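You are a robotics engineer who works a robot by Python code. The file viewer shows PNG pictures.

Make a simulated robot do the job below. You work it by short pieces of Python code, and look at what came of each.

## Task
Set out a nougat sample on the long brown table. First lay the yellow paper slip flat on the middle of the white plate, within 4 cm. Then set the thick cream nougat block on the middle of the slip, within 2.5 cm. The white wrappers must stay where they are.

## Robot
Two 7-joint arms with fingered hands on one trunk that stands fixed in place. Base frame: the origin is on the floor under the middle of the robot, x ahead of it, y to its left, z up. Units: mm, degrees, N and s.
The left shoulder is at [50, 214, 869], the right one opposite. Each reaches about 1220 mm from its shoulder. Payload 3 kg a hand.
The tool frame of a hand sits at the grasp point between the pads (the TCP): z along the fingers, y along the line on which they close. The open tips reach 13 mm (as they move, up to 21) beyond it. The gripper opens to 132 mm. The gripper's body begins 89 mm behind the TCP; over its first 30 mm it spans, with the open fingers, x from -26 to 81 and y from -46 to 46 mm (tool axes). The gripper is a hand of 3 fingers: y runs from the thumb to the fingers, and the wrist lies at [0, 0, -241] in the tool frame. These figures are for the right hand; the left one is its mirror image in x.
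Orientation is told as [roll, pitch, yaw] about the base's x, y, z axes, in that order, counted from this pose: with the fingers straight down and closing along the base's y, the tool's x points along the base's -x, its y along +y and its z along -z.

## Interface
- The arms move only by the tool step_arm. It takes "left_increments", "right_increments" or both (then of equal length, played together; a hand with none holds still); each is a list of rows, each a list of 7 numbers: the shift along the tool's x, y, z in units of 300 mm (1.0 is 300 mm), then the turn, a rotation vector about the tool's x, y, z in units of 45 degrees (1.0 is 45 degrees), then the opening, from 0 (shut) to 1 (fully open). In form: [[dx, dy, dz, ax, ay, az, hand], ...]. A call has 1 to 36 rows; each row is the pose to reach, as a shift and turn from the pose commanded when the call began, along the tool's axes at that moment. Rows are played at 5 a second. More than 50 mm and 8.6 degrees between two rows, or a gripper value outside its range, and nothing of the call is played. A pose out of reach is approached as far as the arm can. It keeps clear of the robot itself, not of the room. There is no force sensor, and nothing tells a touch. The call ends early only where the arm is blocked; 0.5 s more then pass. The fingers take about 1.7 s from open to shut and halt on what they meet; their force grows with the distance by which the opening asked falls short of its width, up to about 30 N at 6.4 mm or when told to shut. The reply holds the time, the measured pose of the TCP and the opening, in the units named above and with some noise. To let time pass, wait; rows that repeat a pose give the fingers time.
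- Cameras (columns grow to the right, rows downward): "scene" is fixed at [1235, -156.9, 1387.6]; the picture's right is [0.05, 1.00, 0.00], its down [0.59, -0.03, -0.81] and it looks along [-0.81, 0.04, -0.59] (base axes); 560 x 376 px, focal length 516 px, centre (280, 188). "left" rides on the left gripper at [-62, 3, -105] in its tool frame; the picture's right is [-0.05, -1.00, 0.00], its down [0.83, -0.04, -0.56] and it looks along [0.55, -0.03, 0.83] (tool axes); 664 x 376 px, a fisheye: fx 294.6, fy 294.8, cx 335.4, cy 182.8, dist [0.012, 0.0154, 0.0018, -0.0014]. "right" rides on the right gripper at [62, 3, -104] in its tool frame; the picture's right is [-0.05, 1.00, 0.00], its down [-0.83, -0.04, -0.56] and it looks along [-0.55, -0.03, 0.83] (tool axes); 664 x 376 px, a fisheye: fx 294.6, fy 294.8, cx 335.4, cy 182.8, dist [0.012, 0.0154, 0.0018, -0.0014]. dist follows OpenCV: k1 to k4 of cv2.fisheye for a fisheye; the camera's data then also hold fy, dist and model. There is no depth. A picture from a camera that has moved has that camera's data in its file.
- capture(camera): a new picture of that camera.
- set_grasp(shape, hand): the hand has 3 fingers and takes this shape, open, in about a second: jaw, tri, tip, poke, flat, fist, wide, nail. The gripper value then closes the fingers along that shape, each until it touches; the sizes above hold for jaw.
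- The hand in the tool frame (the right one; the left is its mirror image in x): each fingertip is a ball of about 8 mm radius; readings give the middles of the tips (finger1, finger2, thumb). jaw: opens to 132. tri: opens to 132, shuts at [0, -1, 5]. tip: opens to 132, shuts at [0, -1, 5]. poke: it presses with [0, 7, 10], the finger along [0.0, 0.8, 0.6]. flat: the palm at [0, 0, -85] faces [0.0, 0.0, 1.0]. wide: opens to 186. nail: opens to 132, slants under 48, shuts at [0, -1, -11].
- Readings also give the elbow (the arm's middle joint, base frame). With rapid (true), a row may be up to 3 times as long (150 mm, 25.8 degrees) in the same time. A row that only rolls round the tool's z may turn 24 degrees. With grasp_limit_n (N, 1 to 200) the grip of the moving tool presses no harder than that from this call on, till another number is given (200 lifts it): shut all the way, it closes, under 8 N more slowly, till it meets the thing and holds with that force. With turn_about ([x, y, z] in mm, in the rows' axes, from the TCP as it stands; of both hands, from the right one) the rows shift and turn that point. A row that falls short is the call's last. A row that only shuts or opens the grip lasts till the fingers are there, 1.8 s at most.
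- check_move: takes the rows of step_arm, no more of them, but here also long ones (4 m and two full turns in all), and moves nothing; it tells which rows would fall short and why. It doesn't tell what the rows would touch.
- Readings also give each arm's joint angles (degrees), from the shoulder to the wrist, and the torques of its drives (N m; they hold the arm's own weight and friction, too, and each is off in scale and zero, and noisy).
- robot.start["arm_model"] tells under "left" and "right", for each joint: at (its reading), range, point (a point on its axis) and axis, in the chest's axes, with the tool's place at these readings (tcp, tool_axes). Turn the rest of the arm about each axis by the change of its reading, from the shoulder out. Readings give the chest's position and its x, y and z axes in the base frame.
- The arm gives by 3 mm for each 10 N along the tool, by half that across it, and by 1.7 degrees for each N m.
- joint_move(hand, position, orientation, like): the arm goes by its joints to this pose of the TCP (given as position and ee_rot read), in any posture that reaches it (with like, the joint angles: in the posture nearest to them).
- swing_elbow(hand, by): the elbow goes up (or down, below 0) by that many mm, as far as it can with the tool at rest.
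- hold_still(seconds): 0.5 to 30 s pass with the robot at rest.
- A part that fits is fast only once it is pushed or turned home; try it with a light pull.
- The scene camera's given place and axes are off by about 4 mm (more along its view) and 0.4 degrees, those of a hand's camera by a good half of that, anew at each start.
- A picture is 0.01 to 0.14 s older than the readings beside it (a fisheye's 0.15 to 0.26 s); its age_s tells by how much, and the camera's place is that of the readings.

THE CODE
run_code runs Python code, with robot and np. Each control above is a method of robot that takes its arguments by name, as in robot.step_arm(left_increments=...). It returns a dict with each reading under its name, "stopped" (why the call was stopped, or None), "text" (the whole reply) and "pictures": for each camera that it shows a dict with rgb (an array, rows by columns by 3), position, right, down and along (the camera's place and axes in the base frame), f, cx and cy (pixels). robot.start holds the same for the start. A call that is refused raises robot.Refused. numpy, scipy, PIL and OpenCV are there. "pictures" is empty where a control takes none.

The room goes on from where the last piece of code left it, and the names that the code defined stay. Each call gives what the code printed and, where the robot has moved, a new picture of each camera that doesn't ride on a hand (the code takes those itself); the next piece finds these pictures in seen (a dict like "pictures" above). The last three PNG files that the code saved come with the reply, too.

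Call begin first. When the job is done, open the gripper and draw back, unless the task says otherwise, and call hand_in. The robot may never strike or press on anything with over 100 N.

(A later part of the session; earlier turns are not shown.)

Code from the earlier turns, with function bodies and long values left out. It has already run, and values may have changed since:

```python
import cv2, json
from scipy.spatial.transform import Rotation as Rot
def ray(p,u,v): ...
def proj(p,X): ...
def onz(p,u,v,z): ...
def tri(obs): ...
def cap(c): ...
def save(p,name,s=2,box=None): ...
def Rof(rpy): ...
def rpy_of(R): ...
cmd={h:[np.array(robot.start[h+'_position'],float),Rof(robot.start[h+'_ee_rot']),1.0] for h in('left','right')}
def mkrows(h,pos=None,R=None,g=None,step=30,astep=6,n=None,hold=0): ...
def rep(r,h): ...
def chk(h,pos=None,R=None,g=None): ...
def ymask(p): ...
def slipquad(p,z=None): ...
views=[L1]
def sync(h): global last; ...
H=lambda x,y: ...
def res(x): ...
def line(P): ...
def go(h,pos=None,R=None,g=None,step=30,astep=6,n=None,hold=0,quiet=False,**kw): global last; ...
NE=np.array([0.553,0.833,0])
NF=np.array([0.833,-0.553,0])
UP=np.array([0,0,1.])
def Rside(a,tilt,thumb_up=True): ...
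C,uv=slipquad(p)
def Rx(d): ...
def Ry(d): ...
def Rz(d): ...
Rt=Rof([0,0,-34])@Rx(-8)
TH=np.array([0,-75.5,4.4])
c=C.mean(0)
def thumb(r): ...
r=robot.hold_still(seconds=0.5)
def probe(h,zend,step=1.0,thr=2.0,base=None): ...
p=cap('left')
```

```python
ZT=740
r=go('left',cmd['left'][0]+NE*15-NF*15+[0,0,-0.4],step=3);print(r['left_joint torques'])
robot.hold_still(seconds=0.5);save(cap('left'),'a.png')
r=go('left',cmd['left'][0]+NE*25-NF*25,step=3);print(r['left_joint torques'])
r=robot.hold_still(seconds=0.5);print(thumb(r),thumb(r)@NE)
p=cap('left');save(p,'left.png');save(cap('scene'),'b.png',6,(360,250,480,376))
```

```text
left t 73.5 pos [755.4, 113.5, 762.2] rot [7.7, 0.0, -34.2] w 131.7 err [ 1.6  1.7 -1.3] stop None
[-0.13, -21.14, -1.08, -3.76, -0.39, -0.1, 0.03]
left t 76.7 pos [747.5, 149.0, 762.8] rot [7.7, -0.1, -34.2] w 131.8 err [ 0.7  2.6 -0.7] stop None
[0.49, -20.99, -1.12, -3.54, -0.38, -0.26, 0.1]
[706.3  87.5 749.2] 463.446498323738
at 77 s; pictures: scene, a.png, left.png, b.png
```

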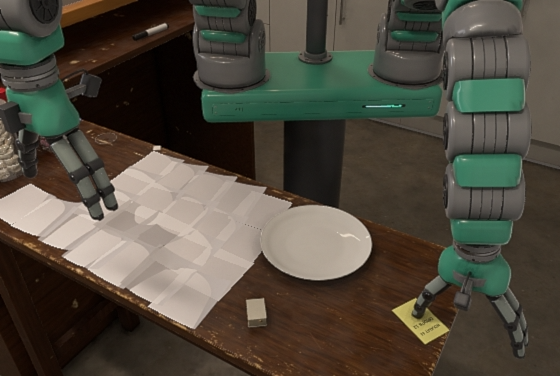

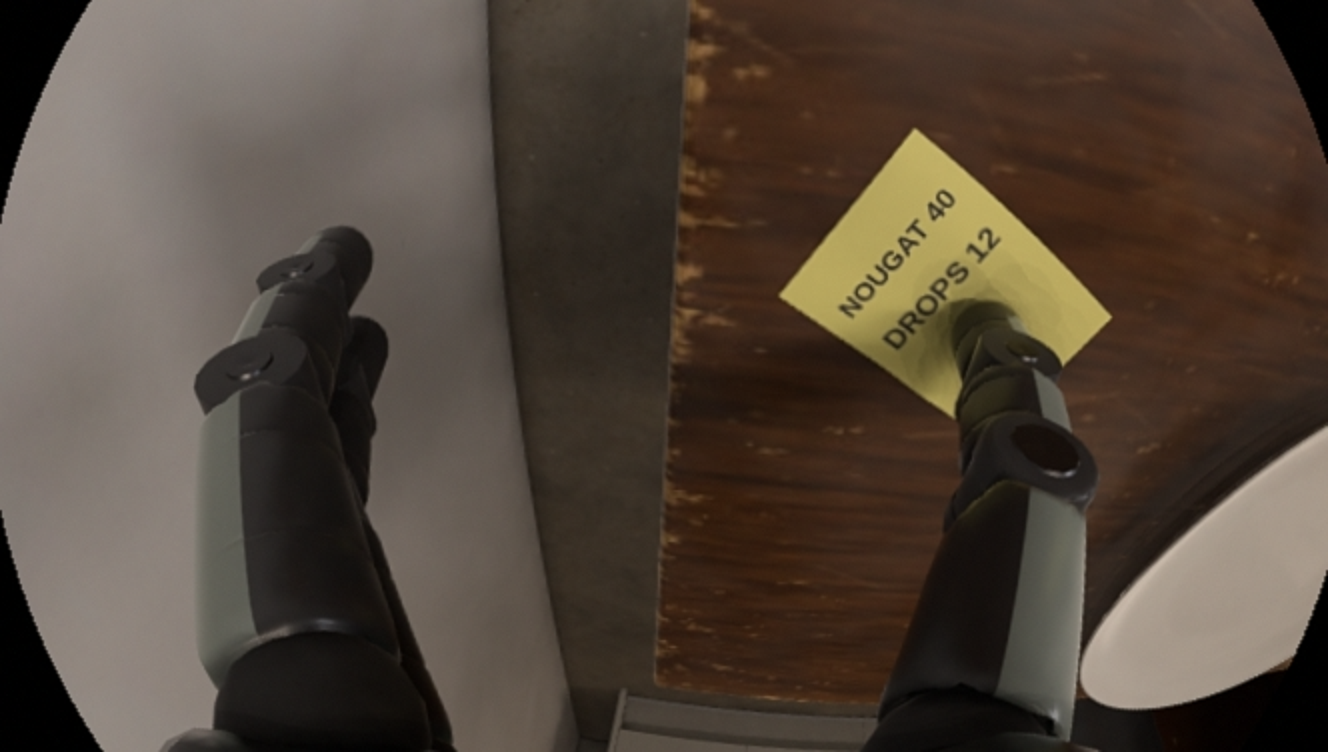

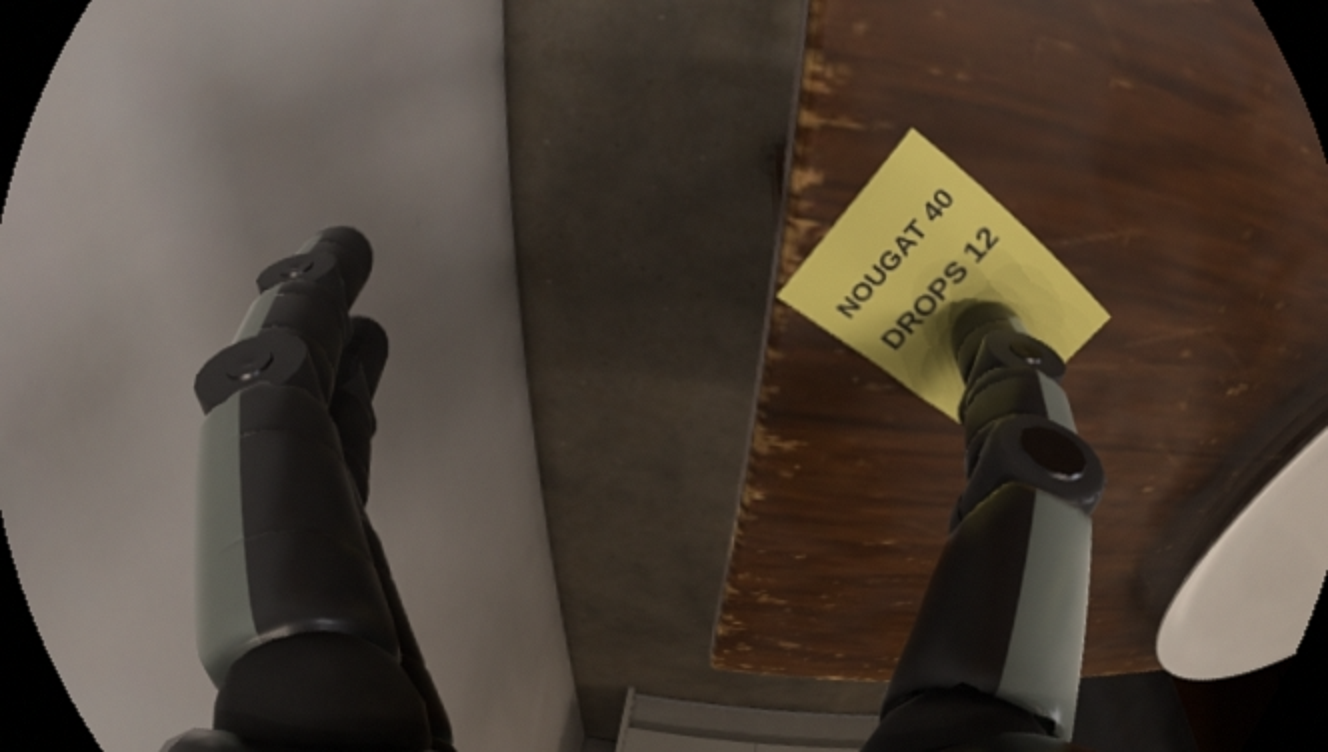

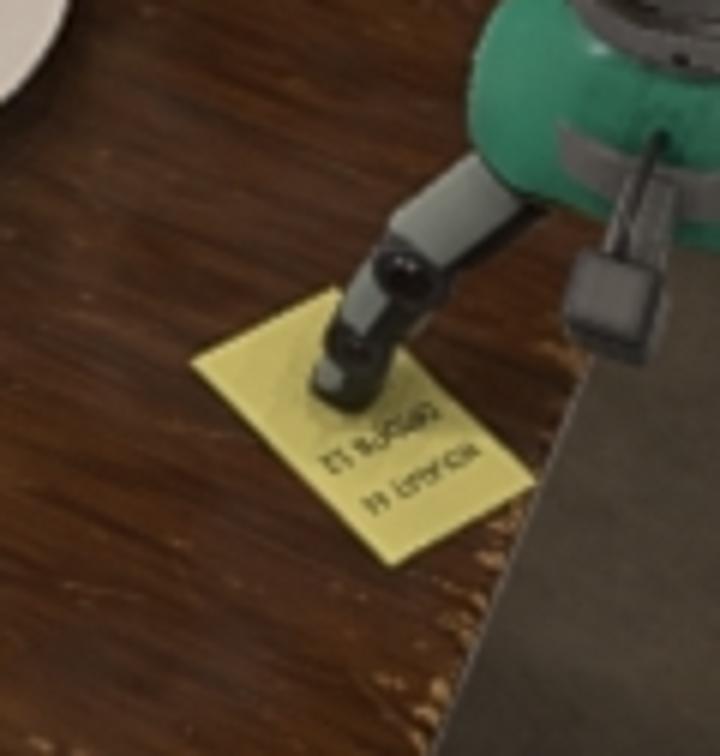

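```python
for a in (-90,-95,-100):
    print(a,chk('left',[722,160,741],Rside(a,0)@Rz(48)).split('\n')[0])
r=go('left',cmd['left'][0]-NF*35,step=3);print(r['left_joint torques'])
r=go('left',cmd['left'][0]+NE*24,step=3);print(r['left_joint torques'])
r=robot.hold_still(seconds=0.5);print(thumb(r),thumb(r)@NE)
p=cap('left');save(p,'left.png');save(cap('scene'),'b.png',6,(380,240,500,366))
```

```text
-90 every row is in reach
-95 every row is in reach
-100 left hand would fall short: row 9 (row 9: joint 2, 6 at its end (1 is at the shoulder); short by 2.0 mm and 3.0 degrees; no clear posture reaches the last pose from here; it does with the tool turned by [15.0, -3.0, 1.0] degrees about the base axes)
left t 80.1 pos [719.8, 166.8, 762.8] rot [7.5, -0.1, -34.2] w 132.0 err [ 2.2  1.  -0.7] stop None
[0.57, -16.49, -0.4, -1.71, -0.48, 0.23, 0.13]
left t 82.3 pos [732.4, 187.5, 762.7] rot [7.7, 0.0, -34.2] w 132.0 err [ 1.5  1.7 -0.8] stop None
[-0.31, -19.45, -0.95, -3.15, -0.24, -0.32, 0.08]
[690.8 125.6 749. ] 486.64378084363443
at 83 s; pictures: scene, left.png, b.png
```

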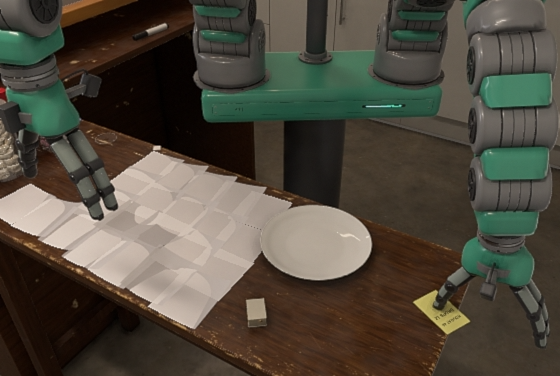

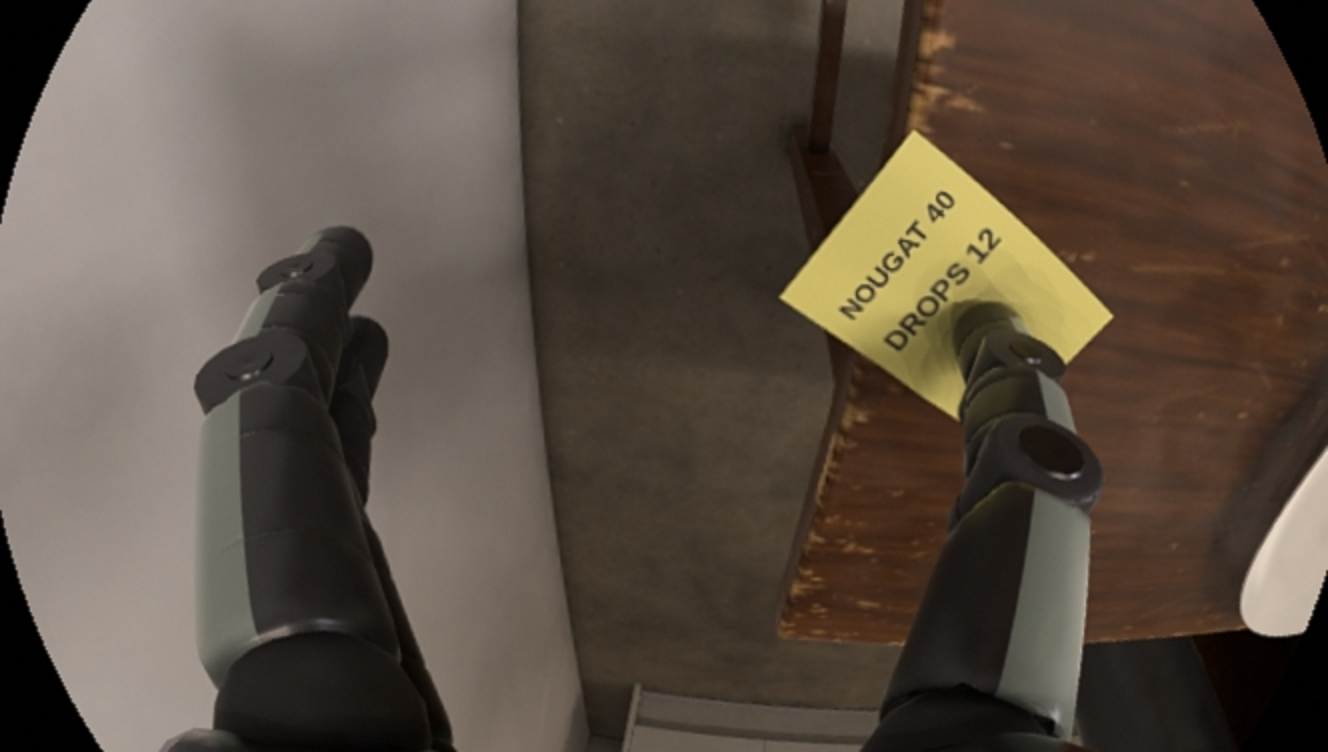

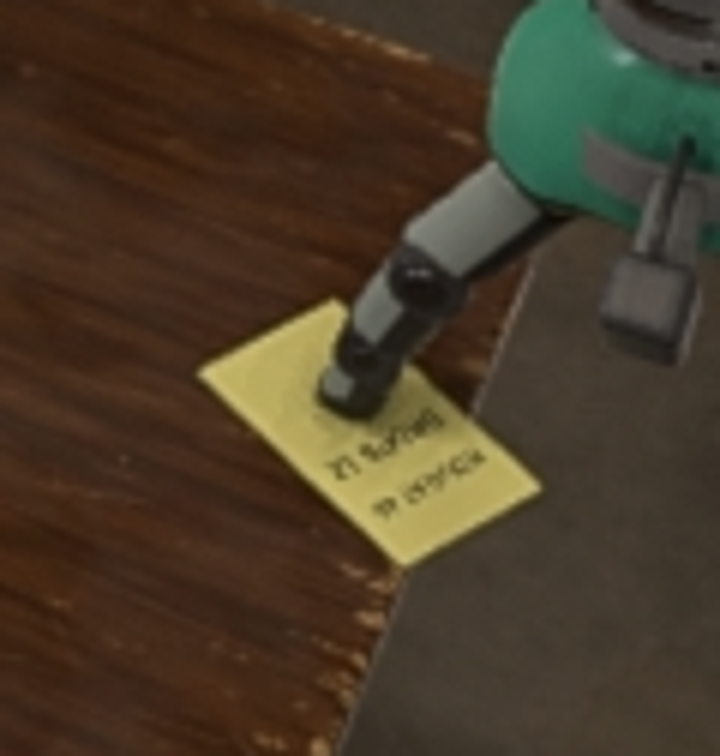

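```python
def ne(P): P=np.atleast_2d(P);return np.c_[P@NE,P@NF]
print(ne([onz(p,*H(x,y),ZT) for x,y in [(780,297),(915,129),(1114,316)]]))
print('edge',ne([onz(p,*H(x,y),ZT) for x,y in [(924,0),(912,100),(850,375),(822,480),(785,620)]]))
r=go('left',cmd['left'][0]+NE*8,step=2);print(r['left_joint torques'])
robot.hold_still(seconds=0.5);save(cap('left'),'a.png')
go('left',cmd['left'][0]+UP*8,step=1)
robot.hold_still(seconds=0.5)
go('left',cmd['left'][0]+UP*25,step=5)
robot.hold_still(seconds=0.7)
p=cap('left');save(p,'left.png');sA=cap('scene');save(sA,'b.png',6,(380,240,500,366));pA=p
```

```text
[[538.3 507.7]
 [514.1 551.3]
 [448.  515.4]]
edge [[516.2 578.8]
 [515.7 557.4]
 [517.2 488. ]
 [517.2 450.6]
 [514.8 374.5]]
left t 84.1 pos [736.9, 193.5, 763.9] rot [7.7, 0.0, -34.2] w 131.6 err [1.6 1.1 0.4] stop None
[-0.1, -18.84, -0.66, -3.31, -0.29, -0.24, 0.13]
left t 86.4 pos [736.7, 194.4, 769.8] rot [7.9, 0.1, -34.2] w 130.7 err [ 1.4  2.  -1.7] stop None
left t 88.3 pos [737.8, 193.6, 796.3] rot [7.9, 0.1, -34.2] w 130.7 err [ 2.5  1.2 -0.2] stop None
at 89 s; pictures: scene, a.png, left.png, b.png
```

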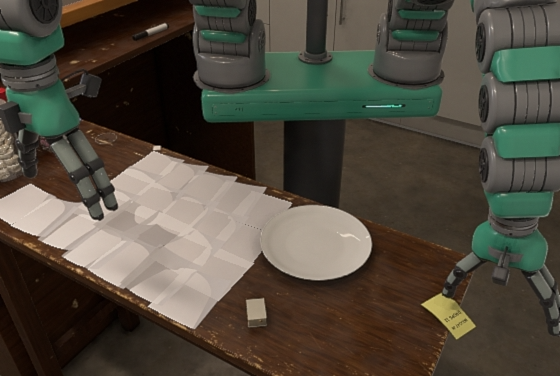

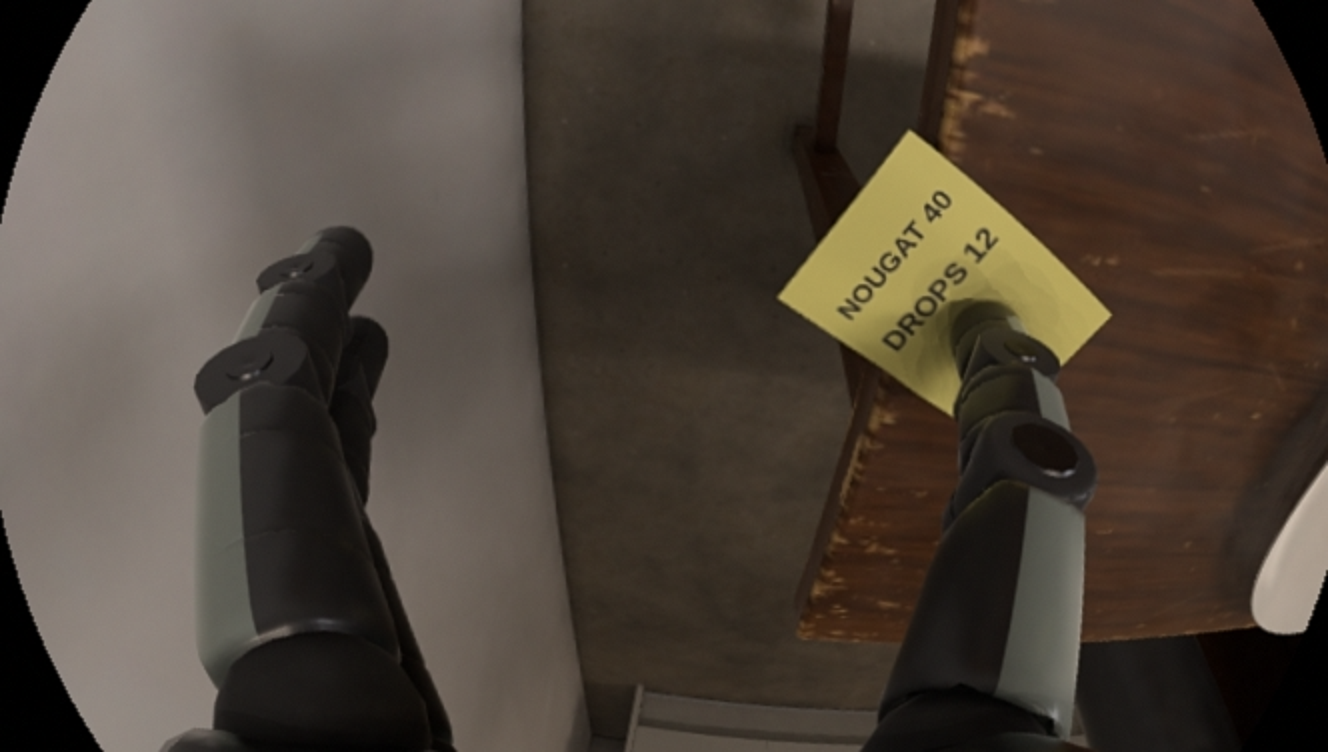

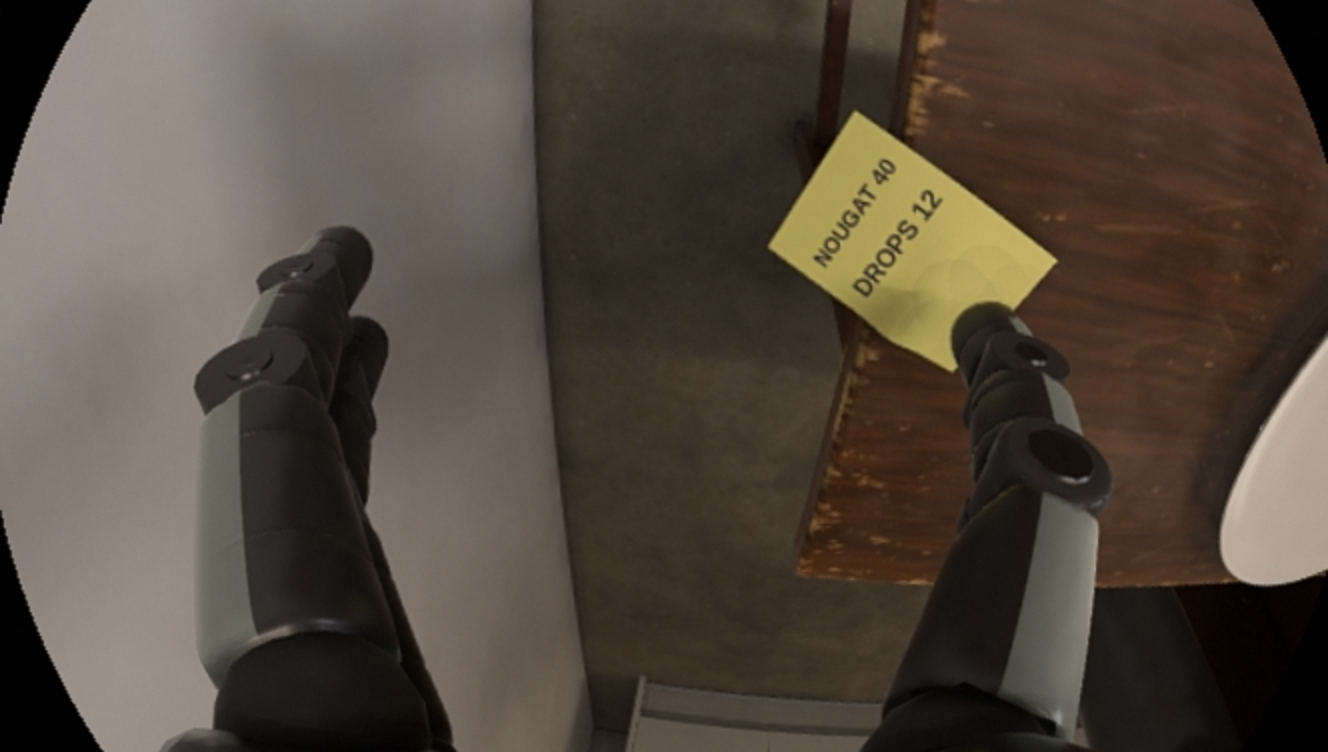

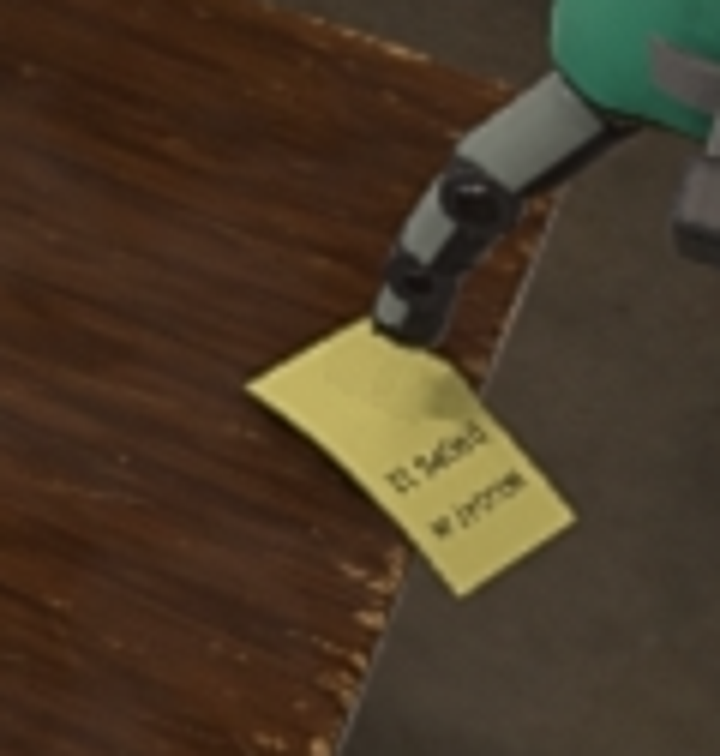

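```python
def corners(p,guess):
    # refine corner pixel positions by fitting local edge lines on the yellow mask
    s=ymask(p);big=cv2.resize(s.astype(np.float32),None,fx=4,fy=4,interpolation=cv2.INTER_LINEAR)
    thr=0.5*np.percentile(s[s>45],50)+3
    cs,_=cv2.findContours((big>thr).astype(np.uint8),cv2.RETR_EXTERNAL,cv2.CHAIN_APPROX_NONE)
    c=(max(cs,key=cv2.contourArea)[:,0,:].astype(float)+.5)/4-.5
    mu=c.mean(0);out=[]
    for g in guess:
        g=np.array(g);d=(g-mu)/np.linalg.norm(g-mu);sel=np.linalg.norm(c-g,axis=1)<9
        q=c[sel];out.append(q[np.argmax(q@d)]+0.6*d)
    return np.array(out)
gL=[H(768,245),H(855,111),H(1057,260)]
gS=[(380+x/6-.5,240+y/6-.5) for x,y in [(578,519),(460,599),(244,387)]]
a=corners(pA,gL);b=corners(sA,gS)
robot.hold_still(seconds=1.5)
p=cap('left');s=cap('scene')
a2=corners(p,gL);b2=corners(s,gS)
print(a2-a,b2-b)
for i in range(3):
    X,e=tri([(p,*a2[i]),(s,*b2[i])]);print(X,e,ne(X))
```

```text
[[-0.3  0.8]
 [ 0.3 -0.3]
 [-0.   0. ]] [[-0.   0. ]
 [ 0.5 -0.2]
 [ 0.2 -0.5]]
[721.8 177.  730.1] [1.0, 1.0] [[546.6 503.4]]
[749.1 137.2 737.3] [0.3, 0.3] [[528.5 548.2]]
[683.9  97.4 743.9] [1.5, 1.5] [[459.3 515.8]]
at 91 s; pictures: scene
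```

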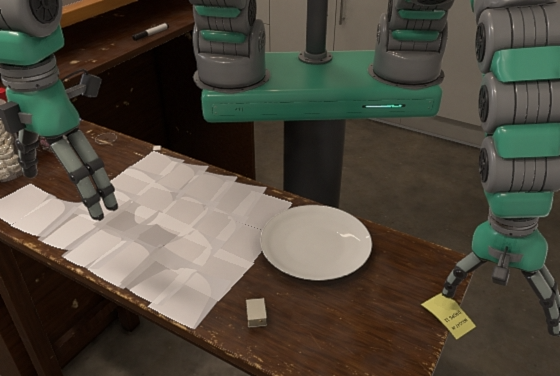

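```python
Rp=Rside(-88,0)@Rz(48);K=np.array([6,0,4.5])
go('left',[735,205,840],g=0.25,step=12)
print(chk('left',[730,212,830],Rp))
r=go('left',[730,212,830],Rp,astep=6)
print(r['left_elbow'],r['left_joint angles'])
robot.hold_still(seconds=0.5)
pB=cap('left');save(pB,'left.png')
print(chk('left',[730,212,735]))
```

```text
left t 91.8 pos [736.4, 206.9, 837.4] rot [7.8, 0.0, -34.2] w 70.7 err [ 1.4  1.9 -2.6] stop None
every row is in reach
left fingertips at the last pose, as now bent (base frame): [[764.0, 209.0, 816.0], [748.0, 209.0, 798.0], [698.0, 208.0, 859.0]]
left t 96.0 pos [731.5, 212.7, 829.3] rot [-89.9, -47.8, 2.1] w 32.7 err [ 1.5  0.7 -0.7] stop None
[530.2, 453.5, 988.1] [11.8, 30.3, 12.3, 8.3, 69.6, 39.3, 3.1]
every row is in reach
left fingertips at the last pose, as now bent (base frame): [[758.0, 209.0, 726.0], [742.0, 209.0, 708.0], [713.0, 209.0, 751.0]]
at 96 s; pictures: scene, left.png
```

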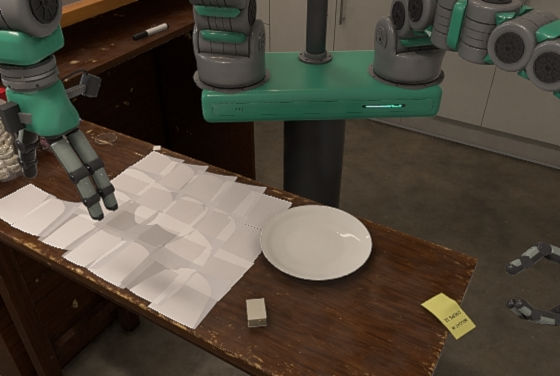

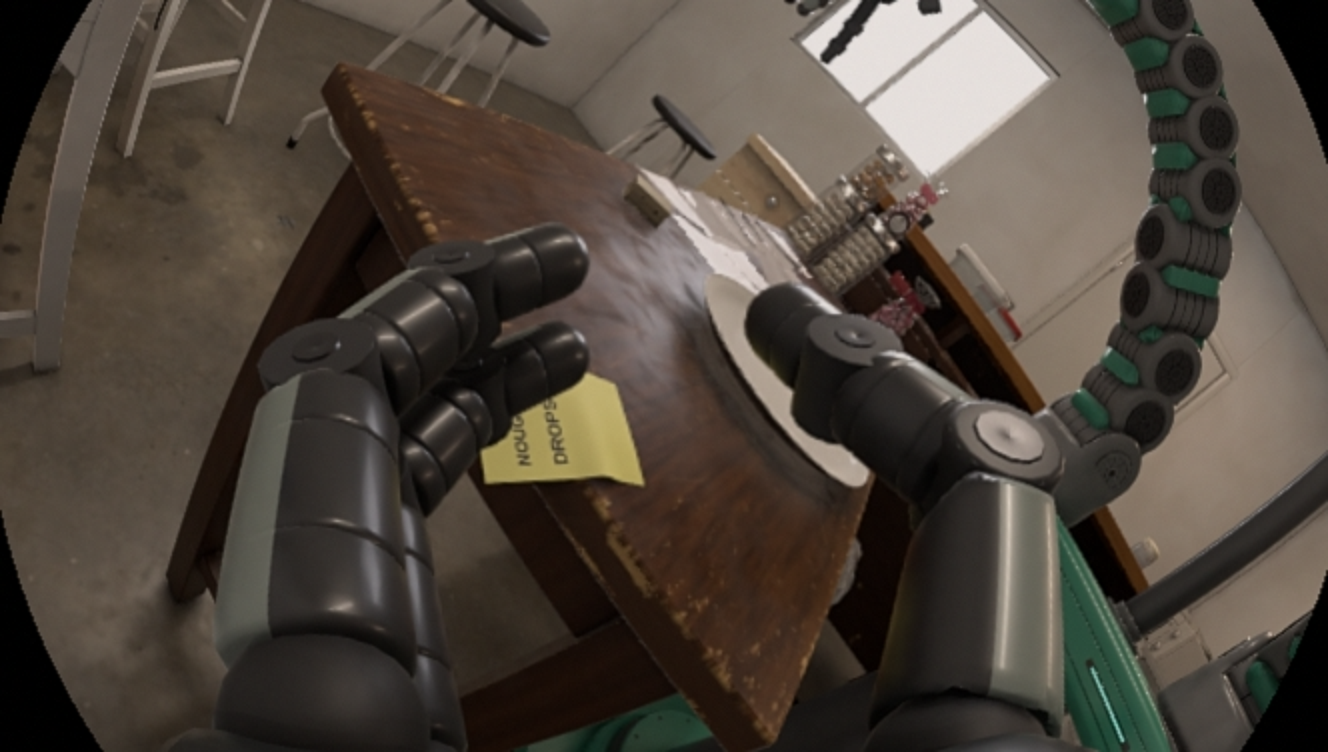

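```python
r=go('left',[725,207,785],step=10)
robot.hold_still(seconds=0.5);pC=cap('left');save(pC,'a.png')
r=go('left',[722,207,741],step=8)
r=robot.hold_still(seconds=0.5);rep(r,'left')
print(r['left_elbow'],r['left_joint angles'],r['left_joint torques'])
def tips(r,h='left'): return np.array(r[h+'_position'])+np.array(r[h+'_fingertips'])@Rof(r[h+'_ee_rot']).T
print(tips(r))
pD=cap('left');save(pD,'left.png');sD=cap('scene');save(sD,'b.png',6,(410,250,550,366))
```

```text
left t 97.9 pos [725.5, 207.7, 785.0] rot [-90.1, -47.8, 2.1] w 32.7 err [0.5 0.7 0. ] stop None
left t 100.0 pos [724.4, 209.1, 741.1] rot [-90.1, -47.8, 2.1] w 32.7 err [2.4 2.1 0.1] stop None
left t 100.5 pos [724.4, 209.1, 741.0] rot [-90.0, -47.8, 2.1] w 32.7 err [2.4 2.1 0. ] stop None
[527.1, 470.5, 900.7] [26.6, 34.0, 1.5, 6.4, 72.9, 37.3, 1.3] [-0.32, -22.28, -1.01, -3.61, 1.96, 0.5, 0.1]
[[750.7 205.2 732.8]
 [734.3 205.1 715.6]
 [706.  204.1 757.7]]
at 100 s; pictures: scene, a.png, left.png, b.png
```

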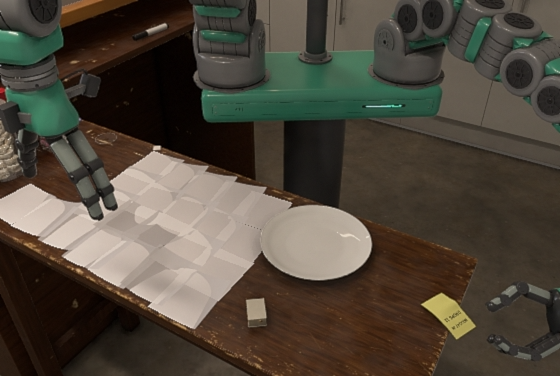

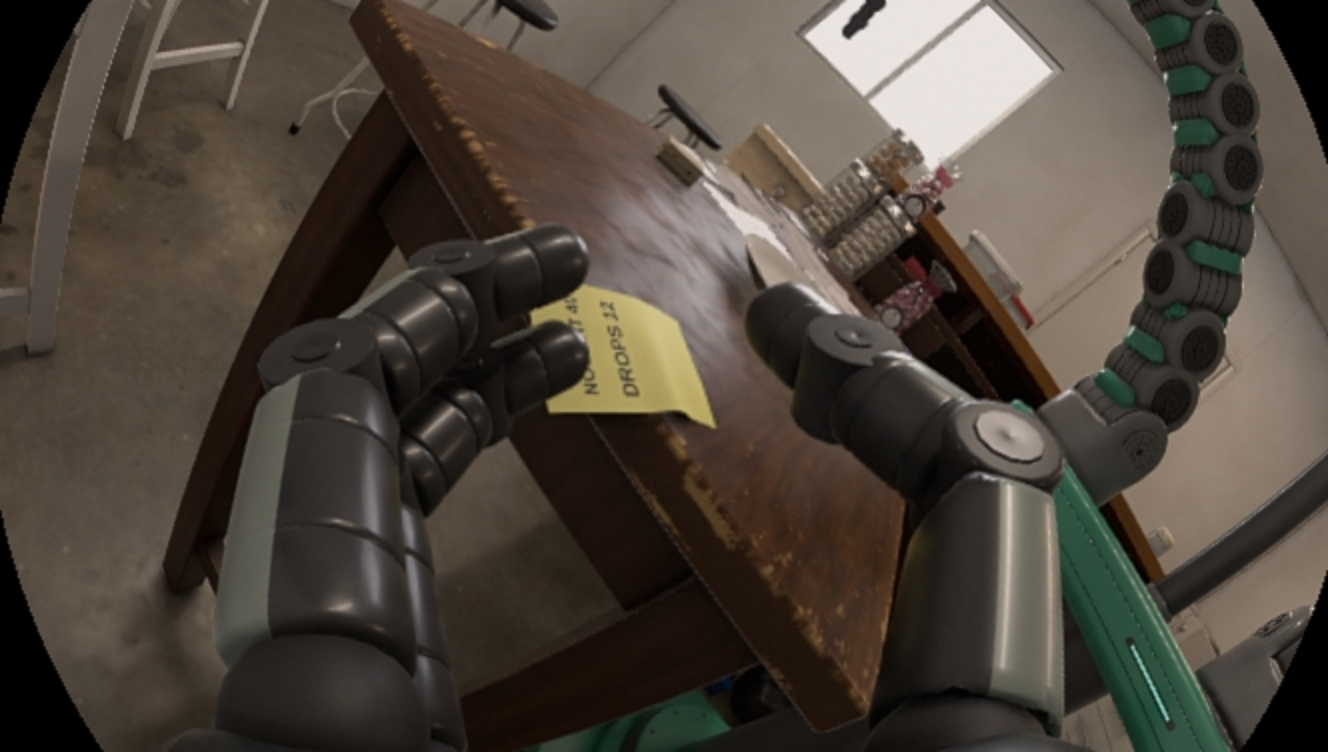

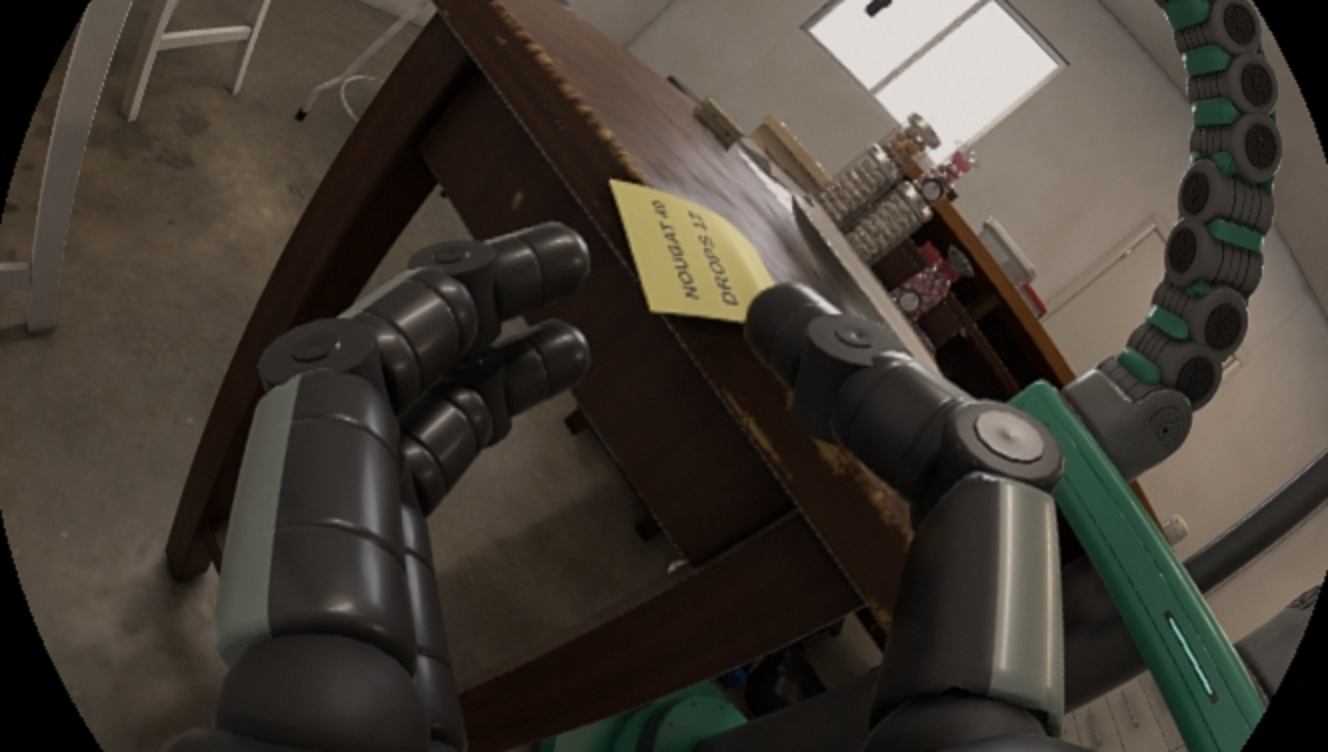

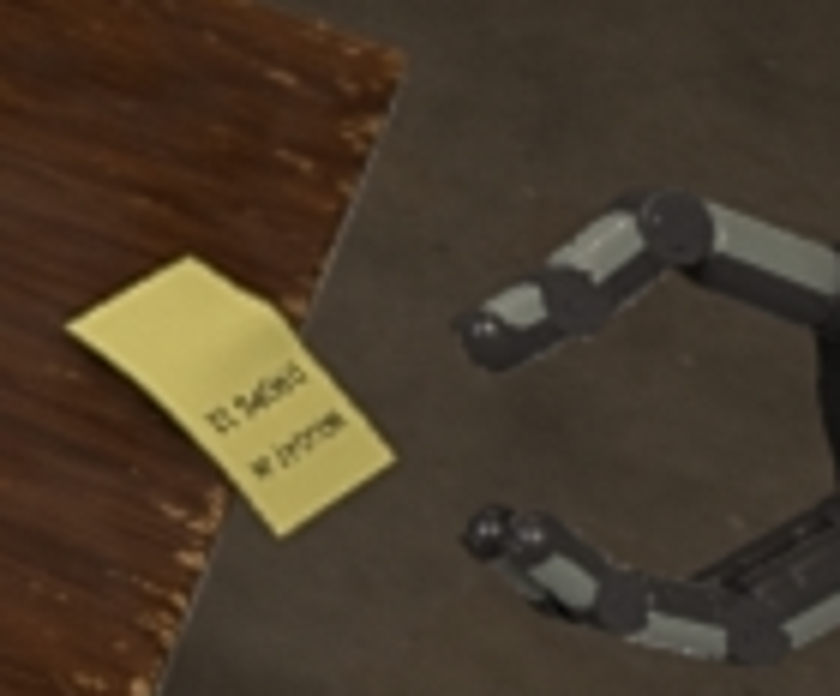

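```python
X,e=tri([(pB,*H(485,484)),(pC,*H(549,413)),(pD,*H(650,312)),(pA,*H(768,245))]);print(X,e,ne(X));CA=X
X,e=tri([(pC,*H(530,311)),(pD,*H(610,179)),(pA,*H(855,111))]);print(X,e,ne(X));CB=X
X,e=tri([(pB,*H(645,487)),(pC,*H(717,429))]);print(X,e,ne(X));CC=X
X,e=tri([(pB,*H(600,474)),(pC,*H(674,407))]);print('ridge',X,e,ne(X))
X,e=tri([(pB,*H(338,65)),(views[1],*H(365,44)),(views[2],*H(238,135))]);print('table corner',X,e,ne(X))
print(proj(pD,tips(r))*2)
print((proj(sD,tips(r))+.5-[410,250])*6,(proj(sD,[CA,CB,CC])+.5-[410,250])*6)
```

```text
[721.5 178.1 727.2] [0.2, 0.5, 0.2, 0.2] [[547.4 502.5]]
[746.2 138.2 731.4] [6.3, 4.8, 2.1] [[527.7 545.1]]
[659.1 138.1 738.7] [0.4, 0.4] [[479.5 472.7]]
ridge [685.3 153.5 742.4] [0.6, 0.6] [[506.8 486. ]]
table corner [906.6  15.2 737.3] [0.5, 1.0, 1.1] [[514.  746.9]]
[[558.7 262.5]
 [565.6 361.2]
 [792.5 324.2]]
[[550.3 543.5]
 [508.8 533.3]
 [503.4 342.1]] [[400.5 469.2]
 [284.7 542.3]
 [187.8 265.8]]
at 100 s; pictures: none, as the robot has not moved
```

```python
go('left',[721.5,186,738],step=5)
r=robot.hold_still(seconds=0.5);print(tips(r));save(cap('left'),'a.png')
go('left',[721.5,166,738],step=3)
r=robot.hold_still(seconds=0.5);rep(r,'left');print(tips(r))
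p=cap('left');save(p,'left.png');s=cap('scene');save(s,'b.png',6,(410,250,550,366))
```

```text
left t 101.7 pos [723.0, 186.8, 737.9] rot [-90.0, -47.8, 2.1] w 32.7 err [ 1.5  0.8 -0.1] stop None
[[749.  183.1 729.4]
 [732.6 183.  712.2]
 [704.3 182.  754.3]]
left t 103.9 pos [722.3, 167.6, 737.9] rot [-90.1, -47.7, 2.1] w 32.7 err [ 0.8  1.6 -0.1] stop None
left t 104.4 pos [722.3, 167.8, 737.9] rot [-90.0, -47.8, 2.1] w 32.7 err [ 0.8  1.8 -0.1] stop None
[[748.6 163.9 729.7]
 [732.2 163.8 712.5]
 [703.9 162.8 754.6]]
at 104 s; pictures: scene, a.png, left.png, b.png
```

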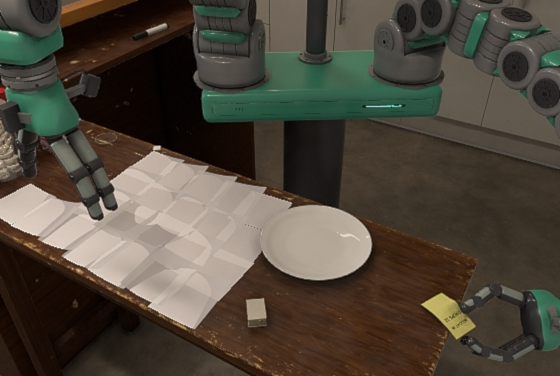

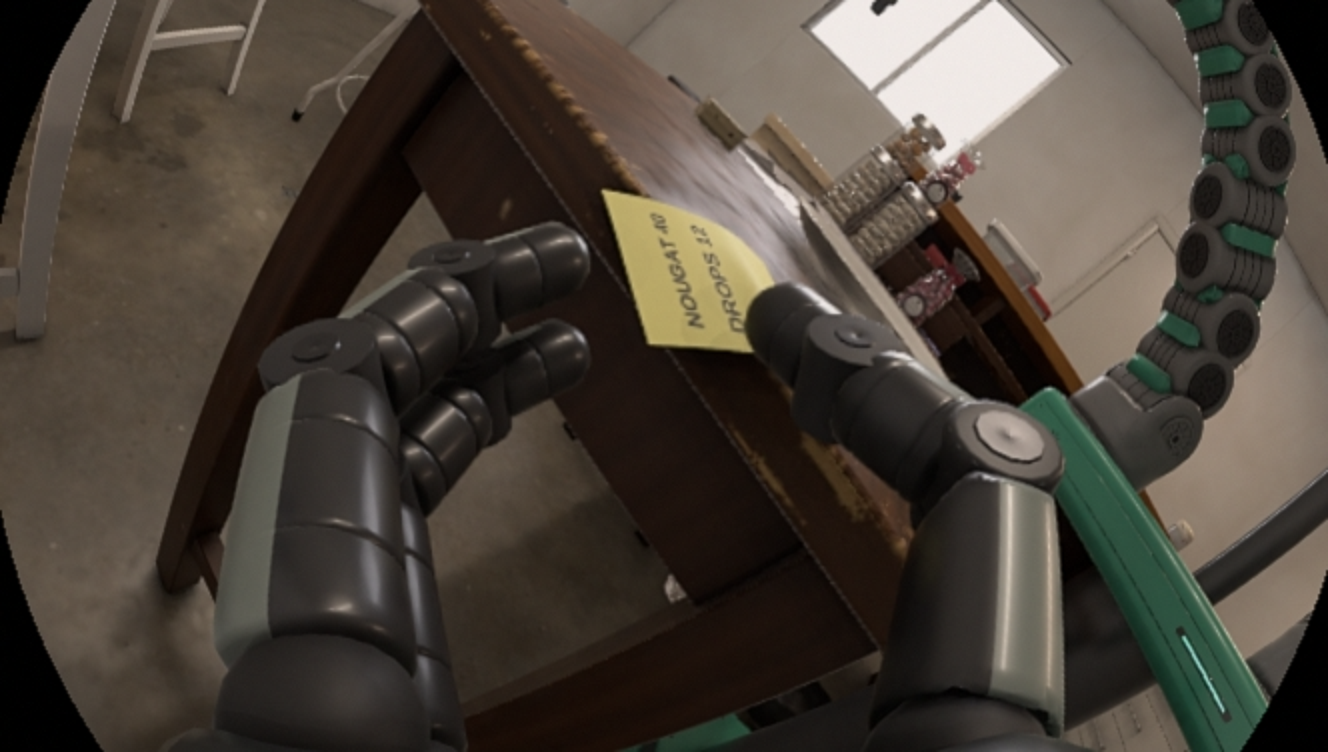

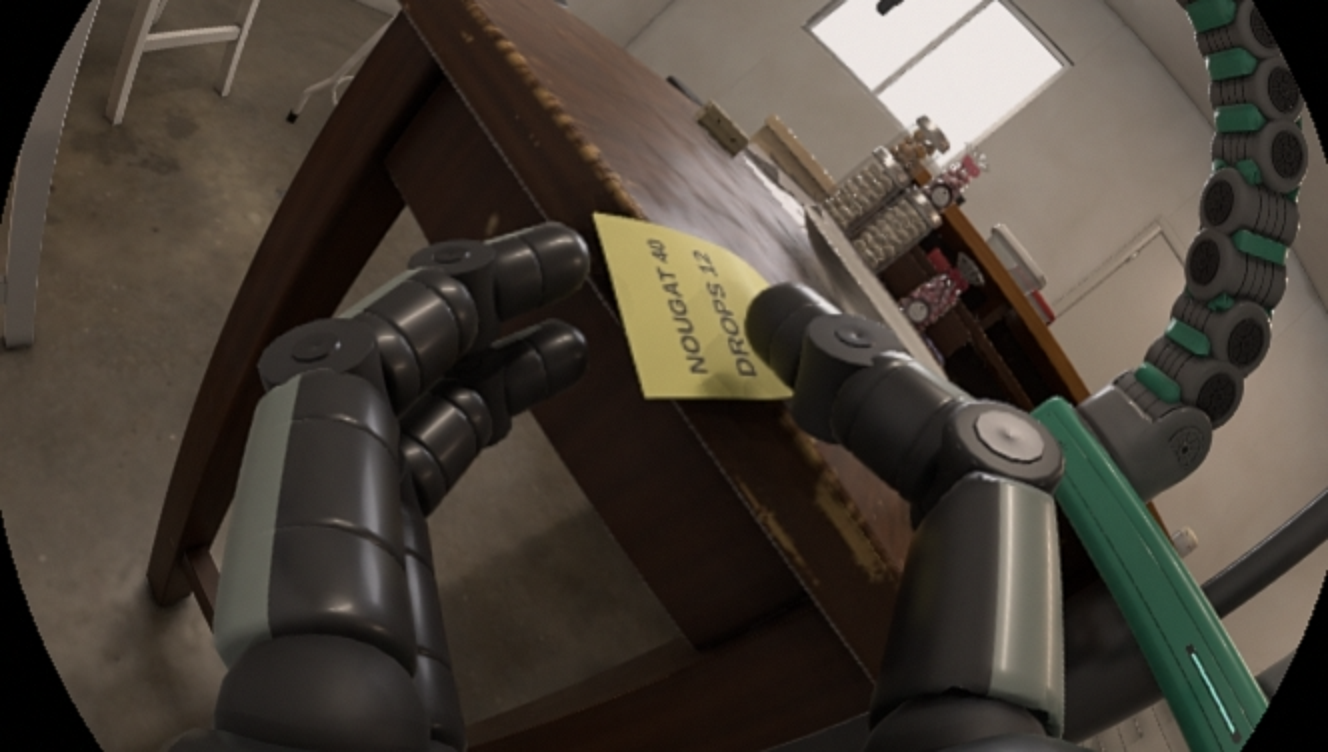

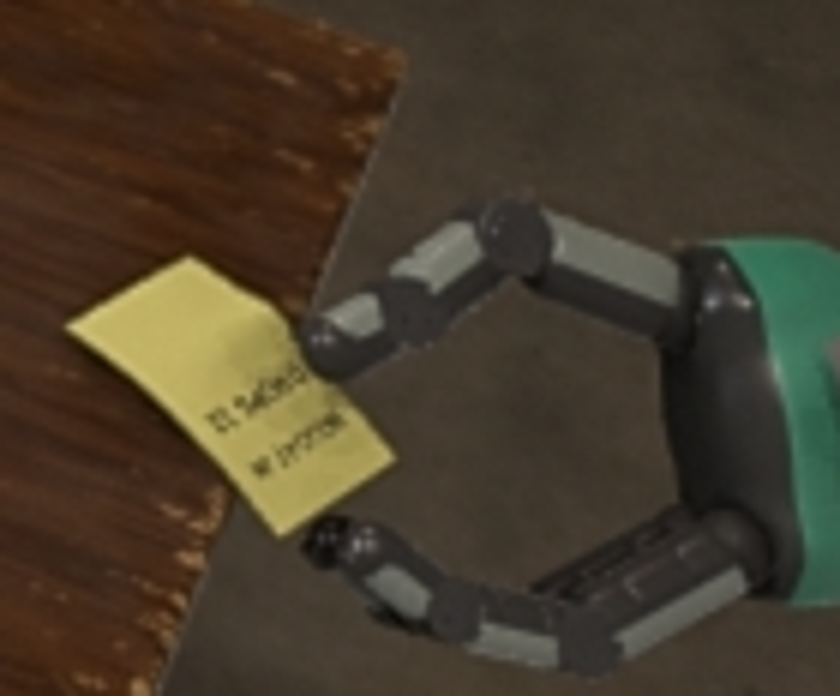

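```python
go('left',[721.5,165,739],g=0.12,n=6,hold=2)
r=robot.hold_still(seconds=0.5);print(tips(r));save(cap('left'),'a.png',4,(220,80,460,260))
go('left',[721.5,165,740],g=0.05,n=5,hold=2)
r=robot.hold_still(seconds=0.5);rep(r,'left');print(tips(r))
p=cap('left');save(p,'left.png',4,(220,80,460,260));s=cap('scene');save(s,'b.png',6,(410,250,550,366))
```

```text
left t 106.6 pos [722.6, 166.3, 739.1] rot [-90.0, -47.8, 2.1] w 16.7 err [1.1 1.3 0.1] stop None
[[742.8 161.8 736.9]
 [726.5 161.8 719. ]
 [710.6 161.7 750.3]]
left t 109.2 pos [722.7, 166.2, 739.1] rot [-90.0, -47.8, 2.1] w 6.2 err [ 1.2  1.2 -0.9] stop None
left t 109.8 pos [722.7, 166.2, 739.1] rot [-90.0, -47.8, 2.1] w 6.6 err [ 1.2  1.2 -0.9] stop None
[[739.4 161.8 740.6]
 [722.6 160.8 722.7]
 [713.9 162.  747.7]]
at 110 s; pictures: scene, a.png, left.png, b.png
```

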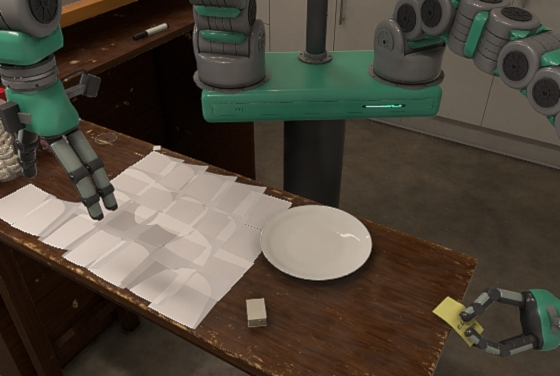

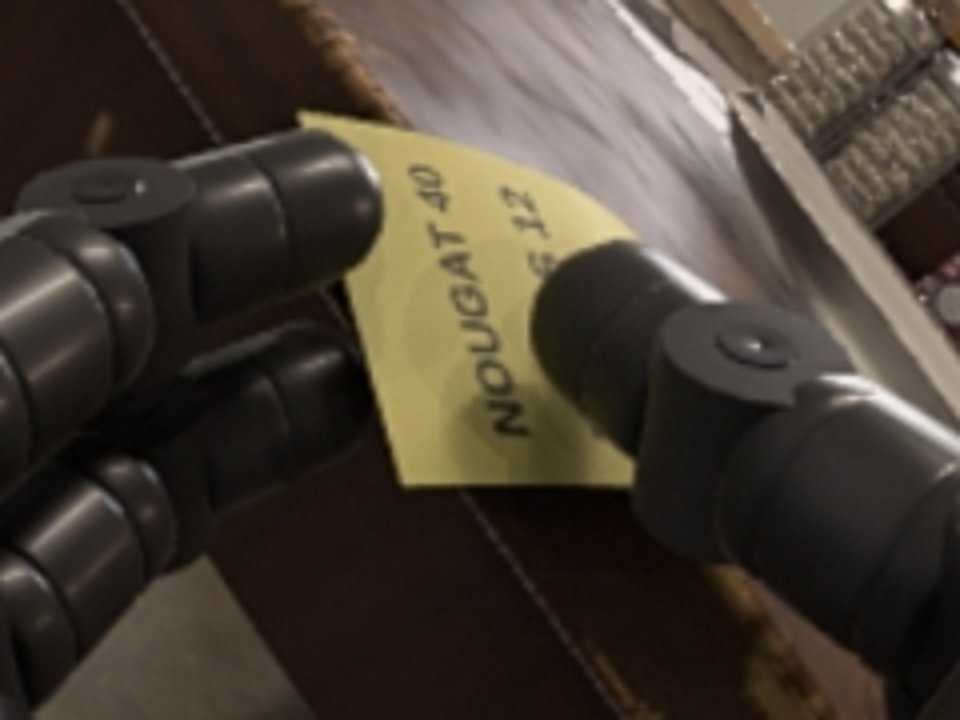

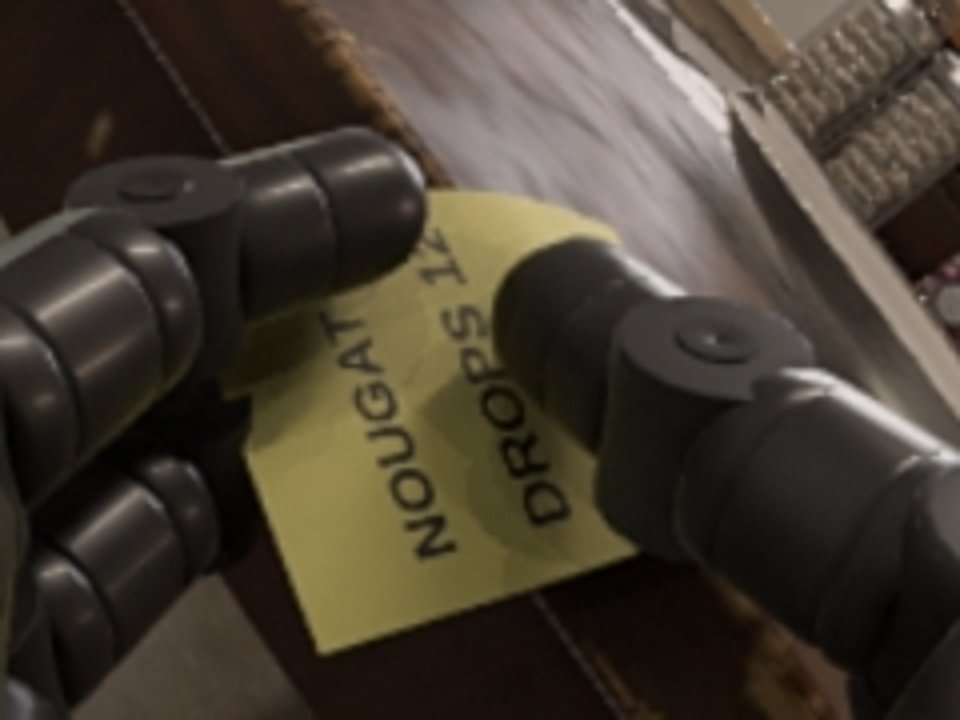

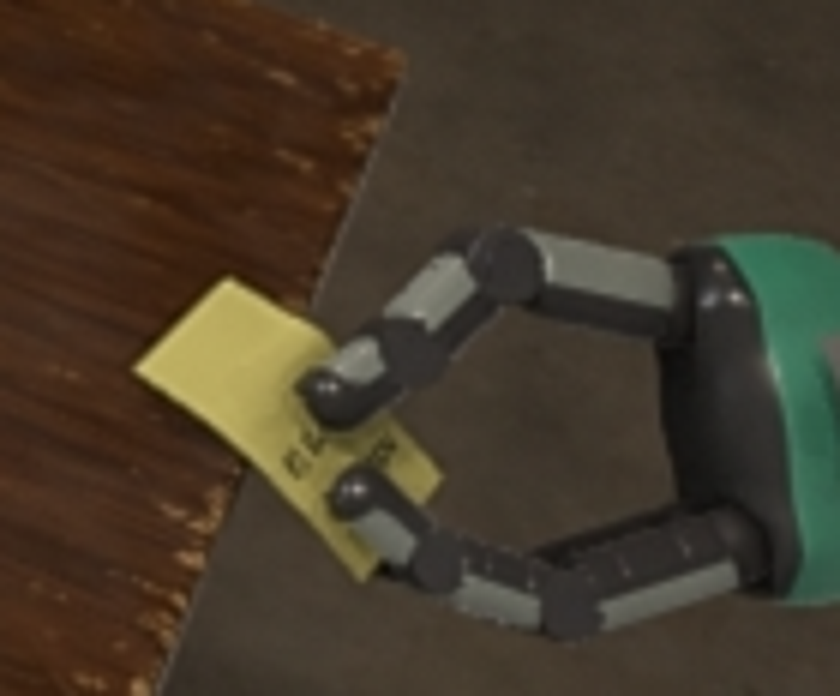

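```python
go('left',[721.5,164.5,743],g=0.0,n=3,hold=4,grasp_limit_n=3)
r=robot.hold_still(seconds=0.7);rep(r,'left');print(tips(r),r['left_fingertips'])
p=cap('left');save(p,'left.png',4,(220,80,460,290));s=cap('scene');save(s,'b.png',6,(410,250,550,366))
```

```text
left t 111.6 pos [722.2, 165.9, 742.6] rot [-90.0, -47.8, 2.1] w 0.2 err [ 0.7  1.4 -0.4] stop None
left t 112.4 pos [722.3, 165.9, 742.6] rot [-90.0, -47.8, 2.1] w 0.2 err [ 0.8  1.4 -0.4] stop None
[[733.5 161.  749.7]
 [718.  160.  731.4]
 [717.7 160.9 746.7]] [[-12.7, 3.4, 5.3], [11.3, 4.2, 5.7], [0.2, -6.3, 4.8]]
at 112 s; pictures: scene, left.png, b.png
```

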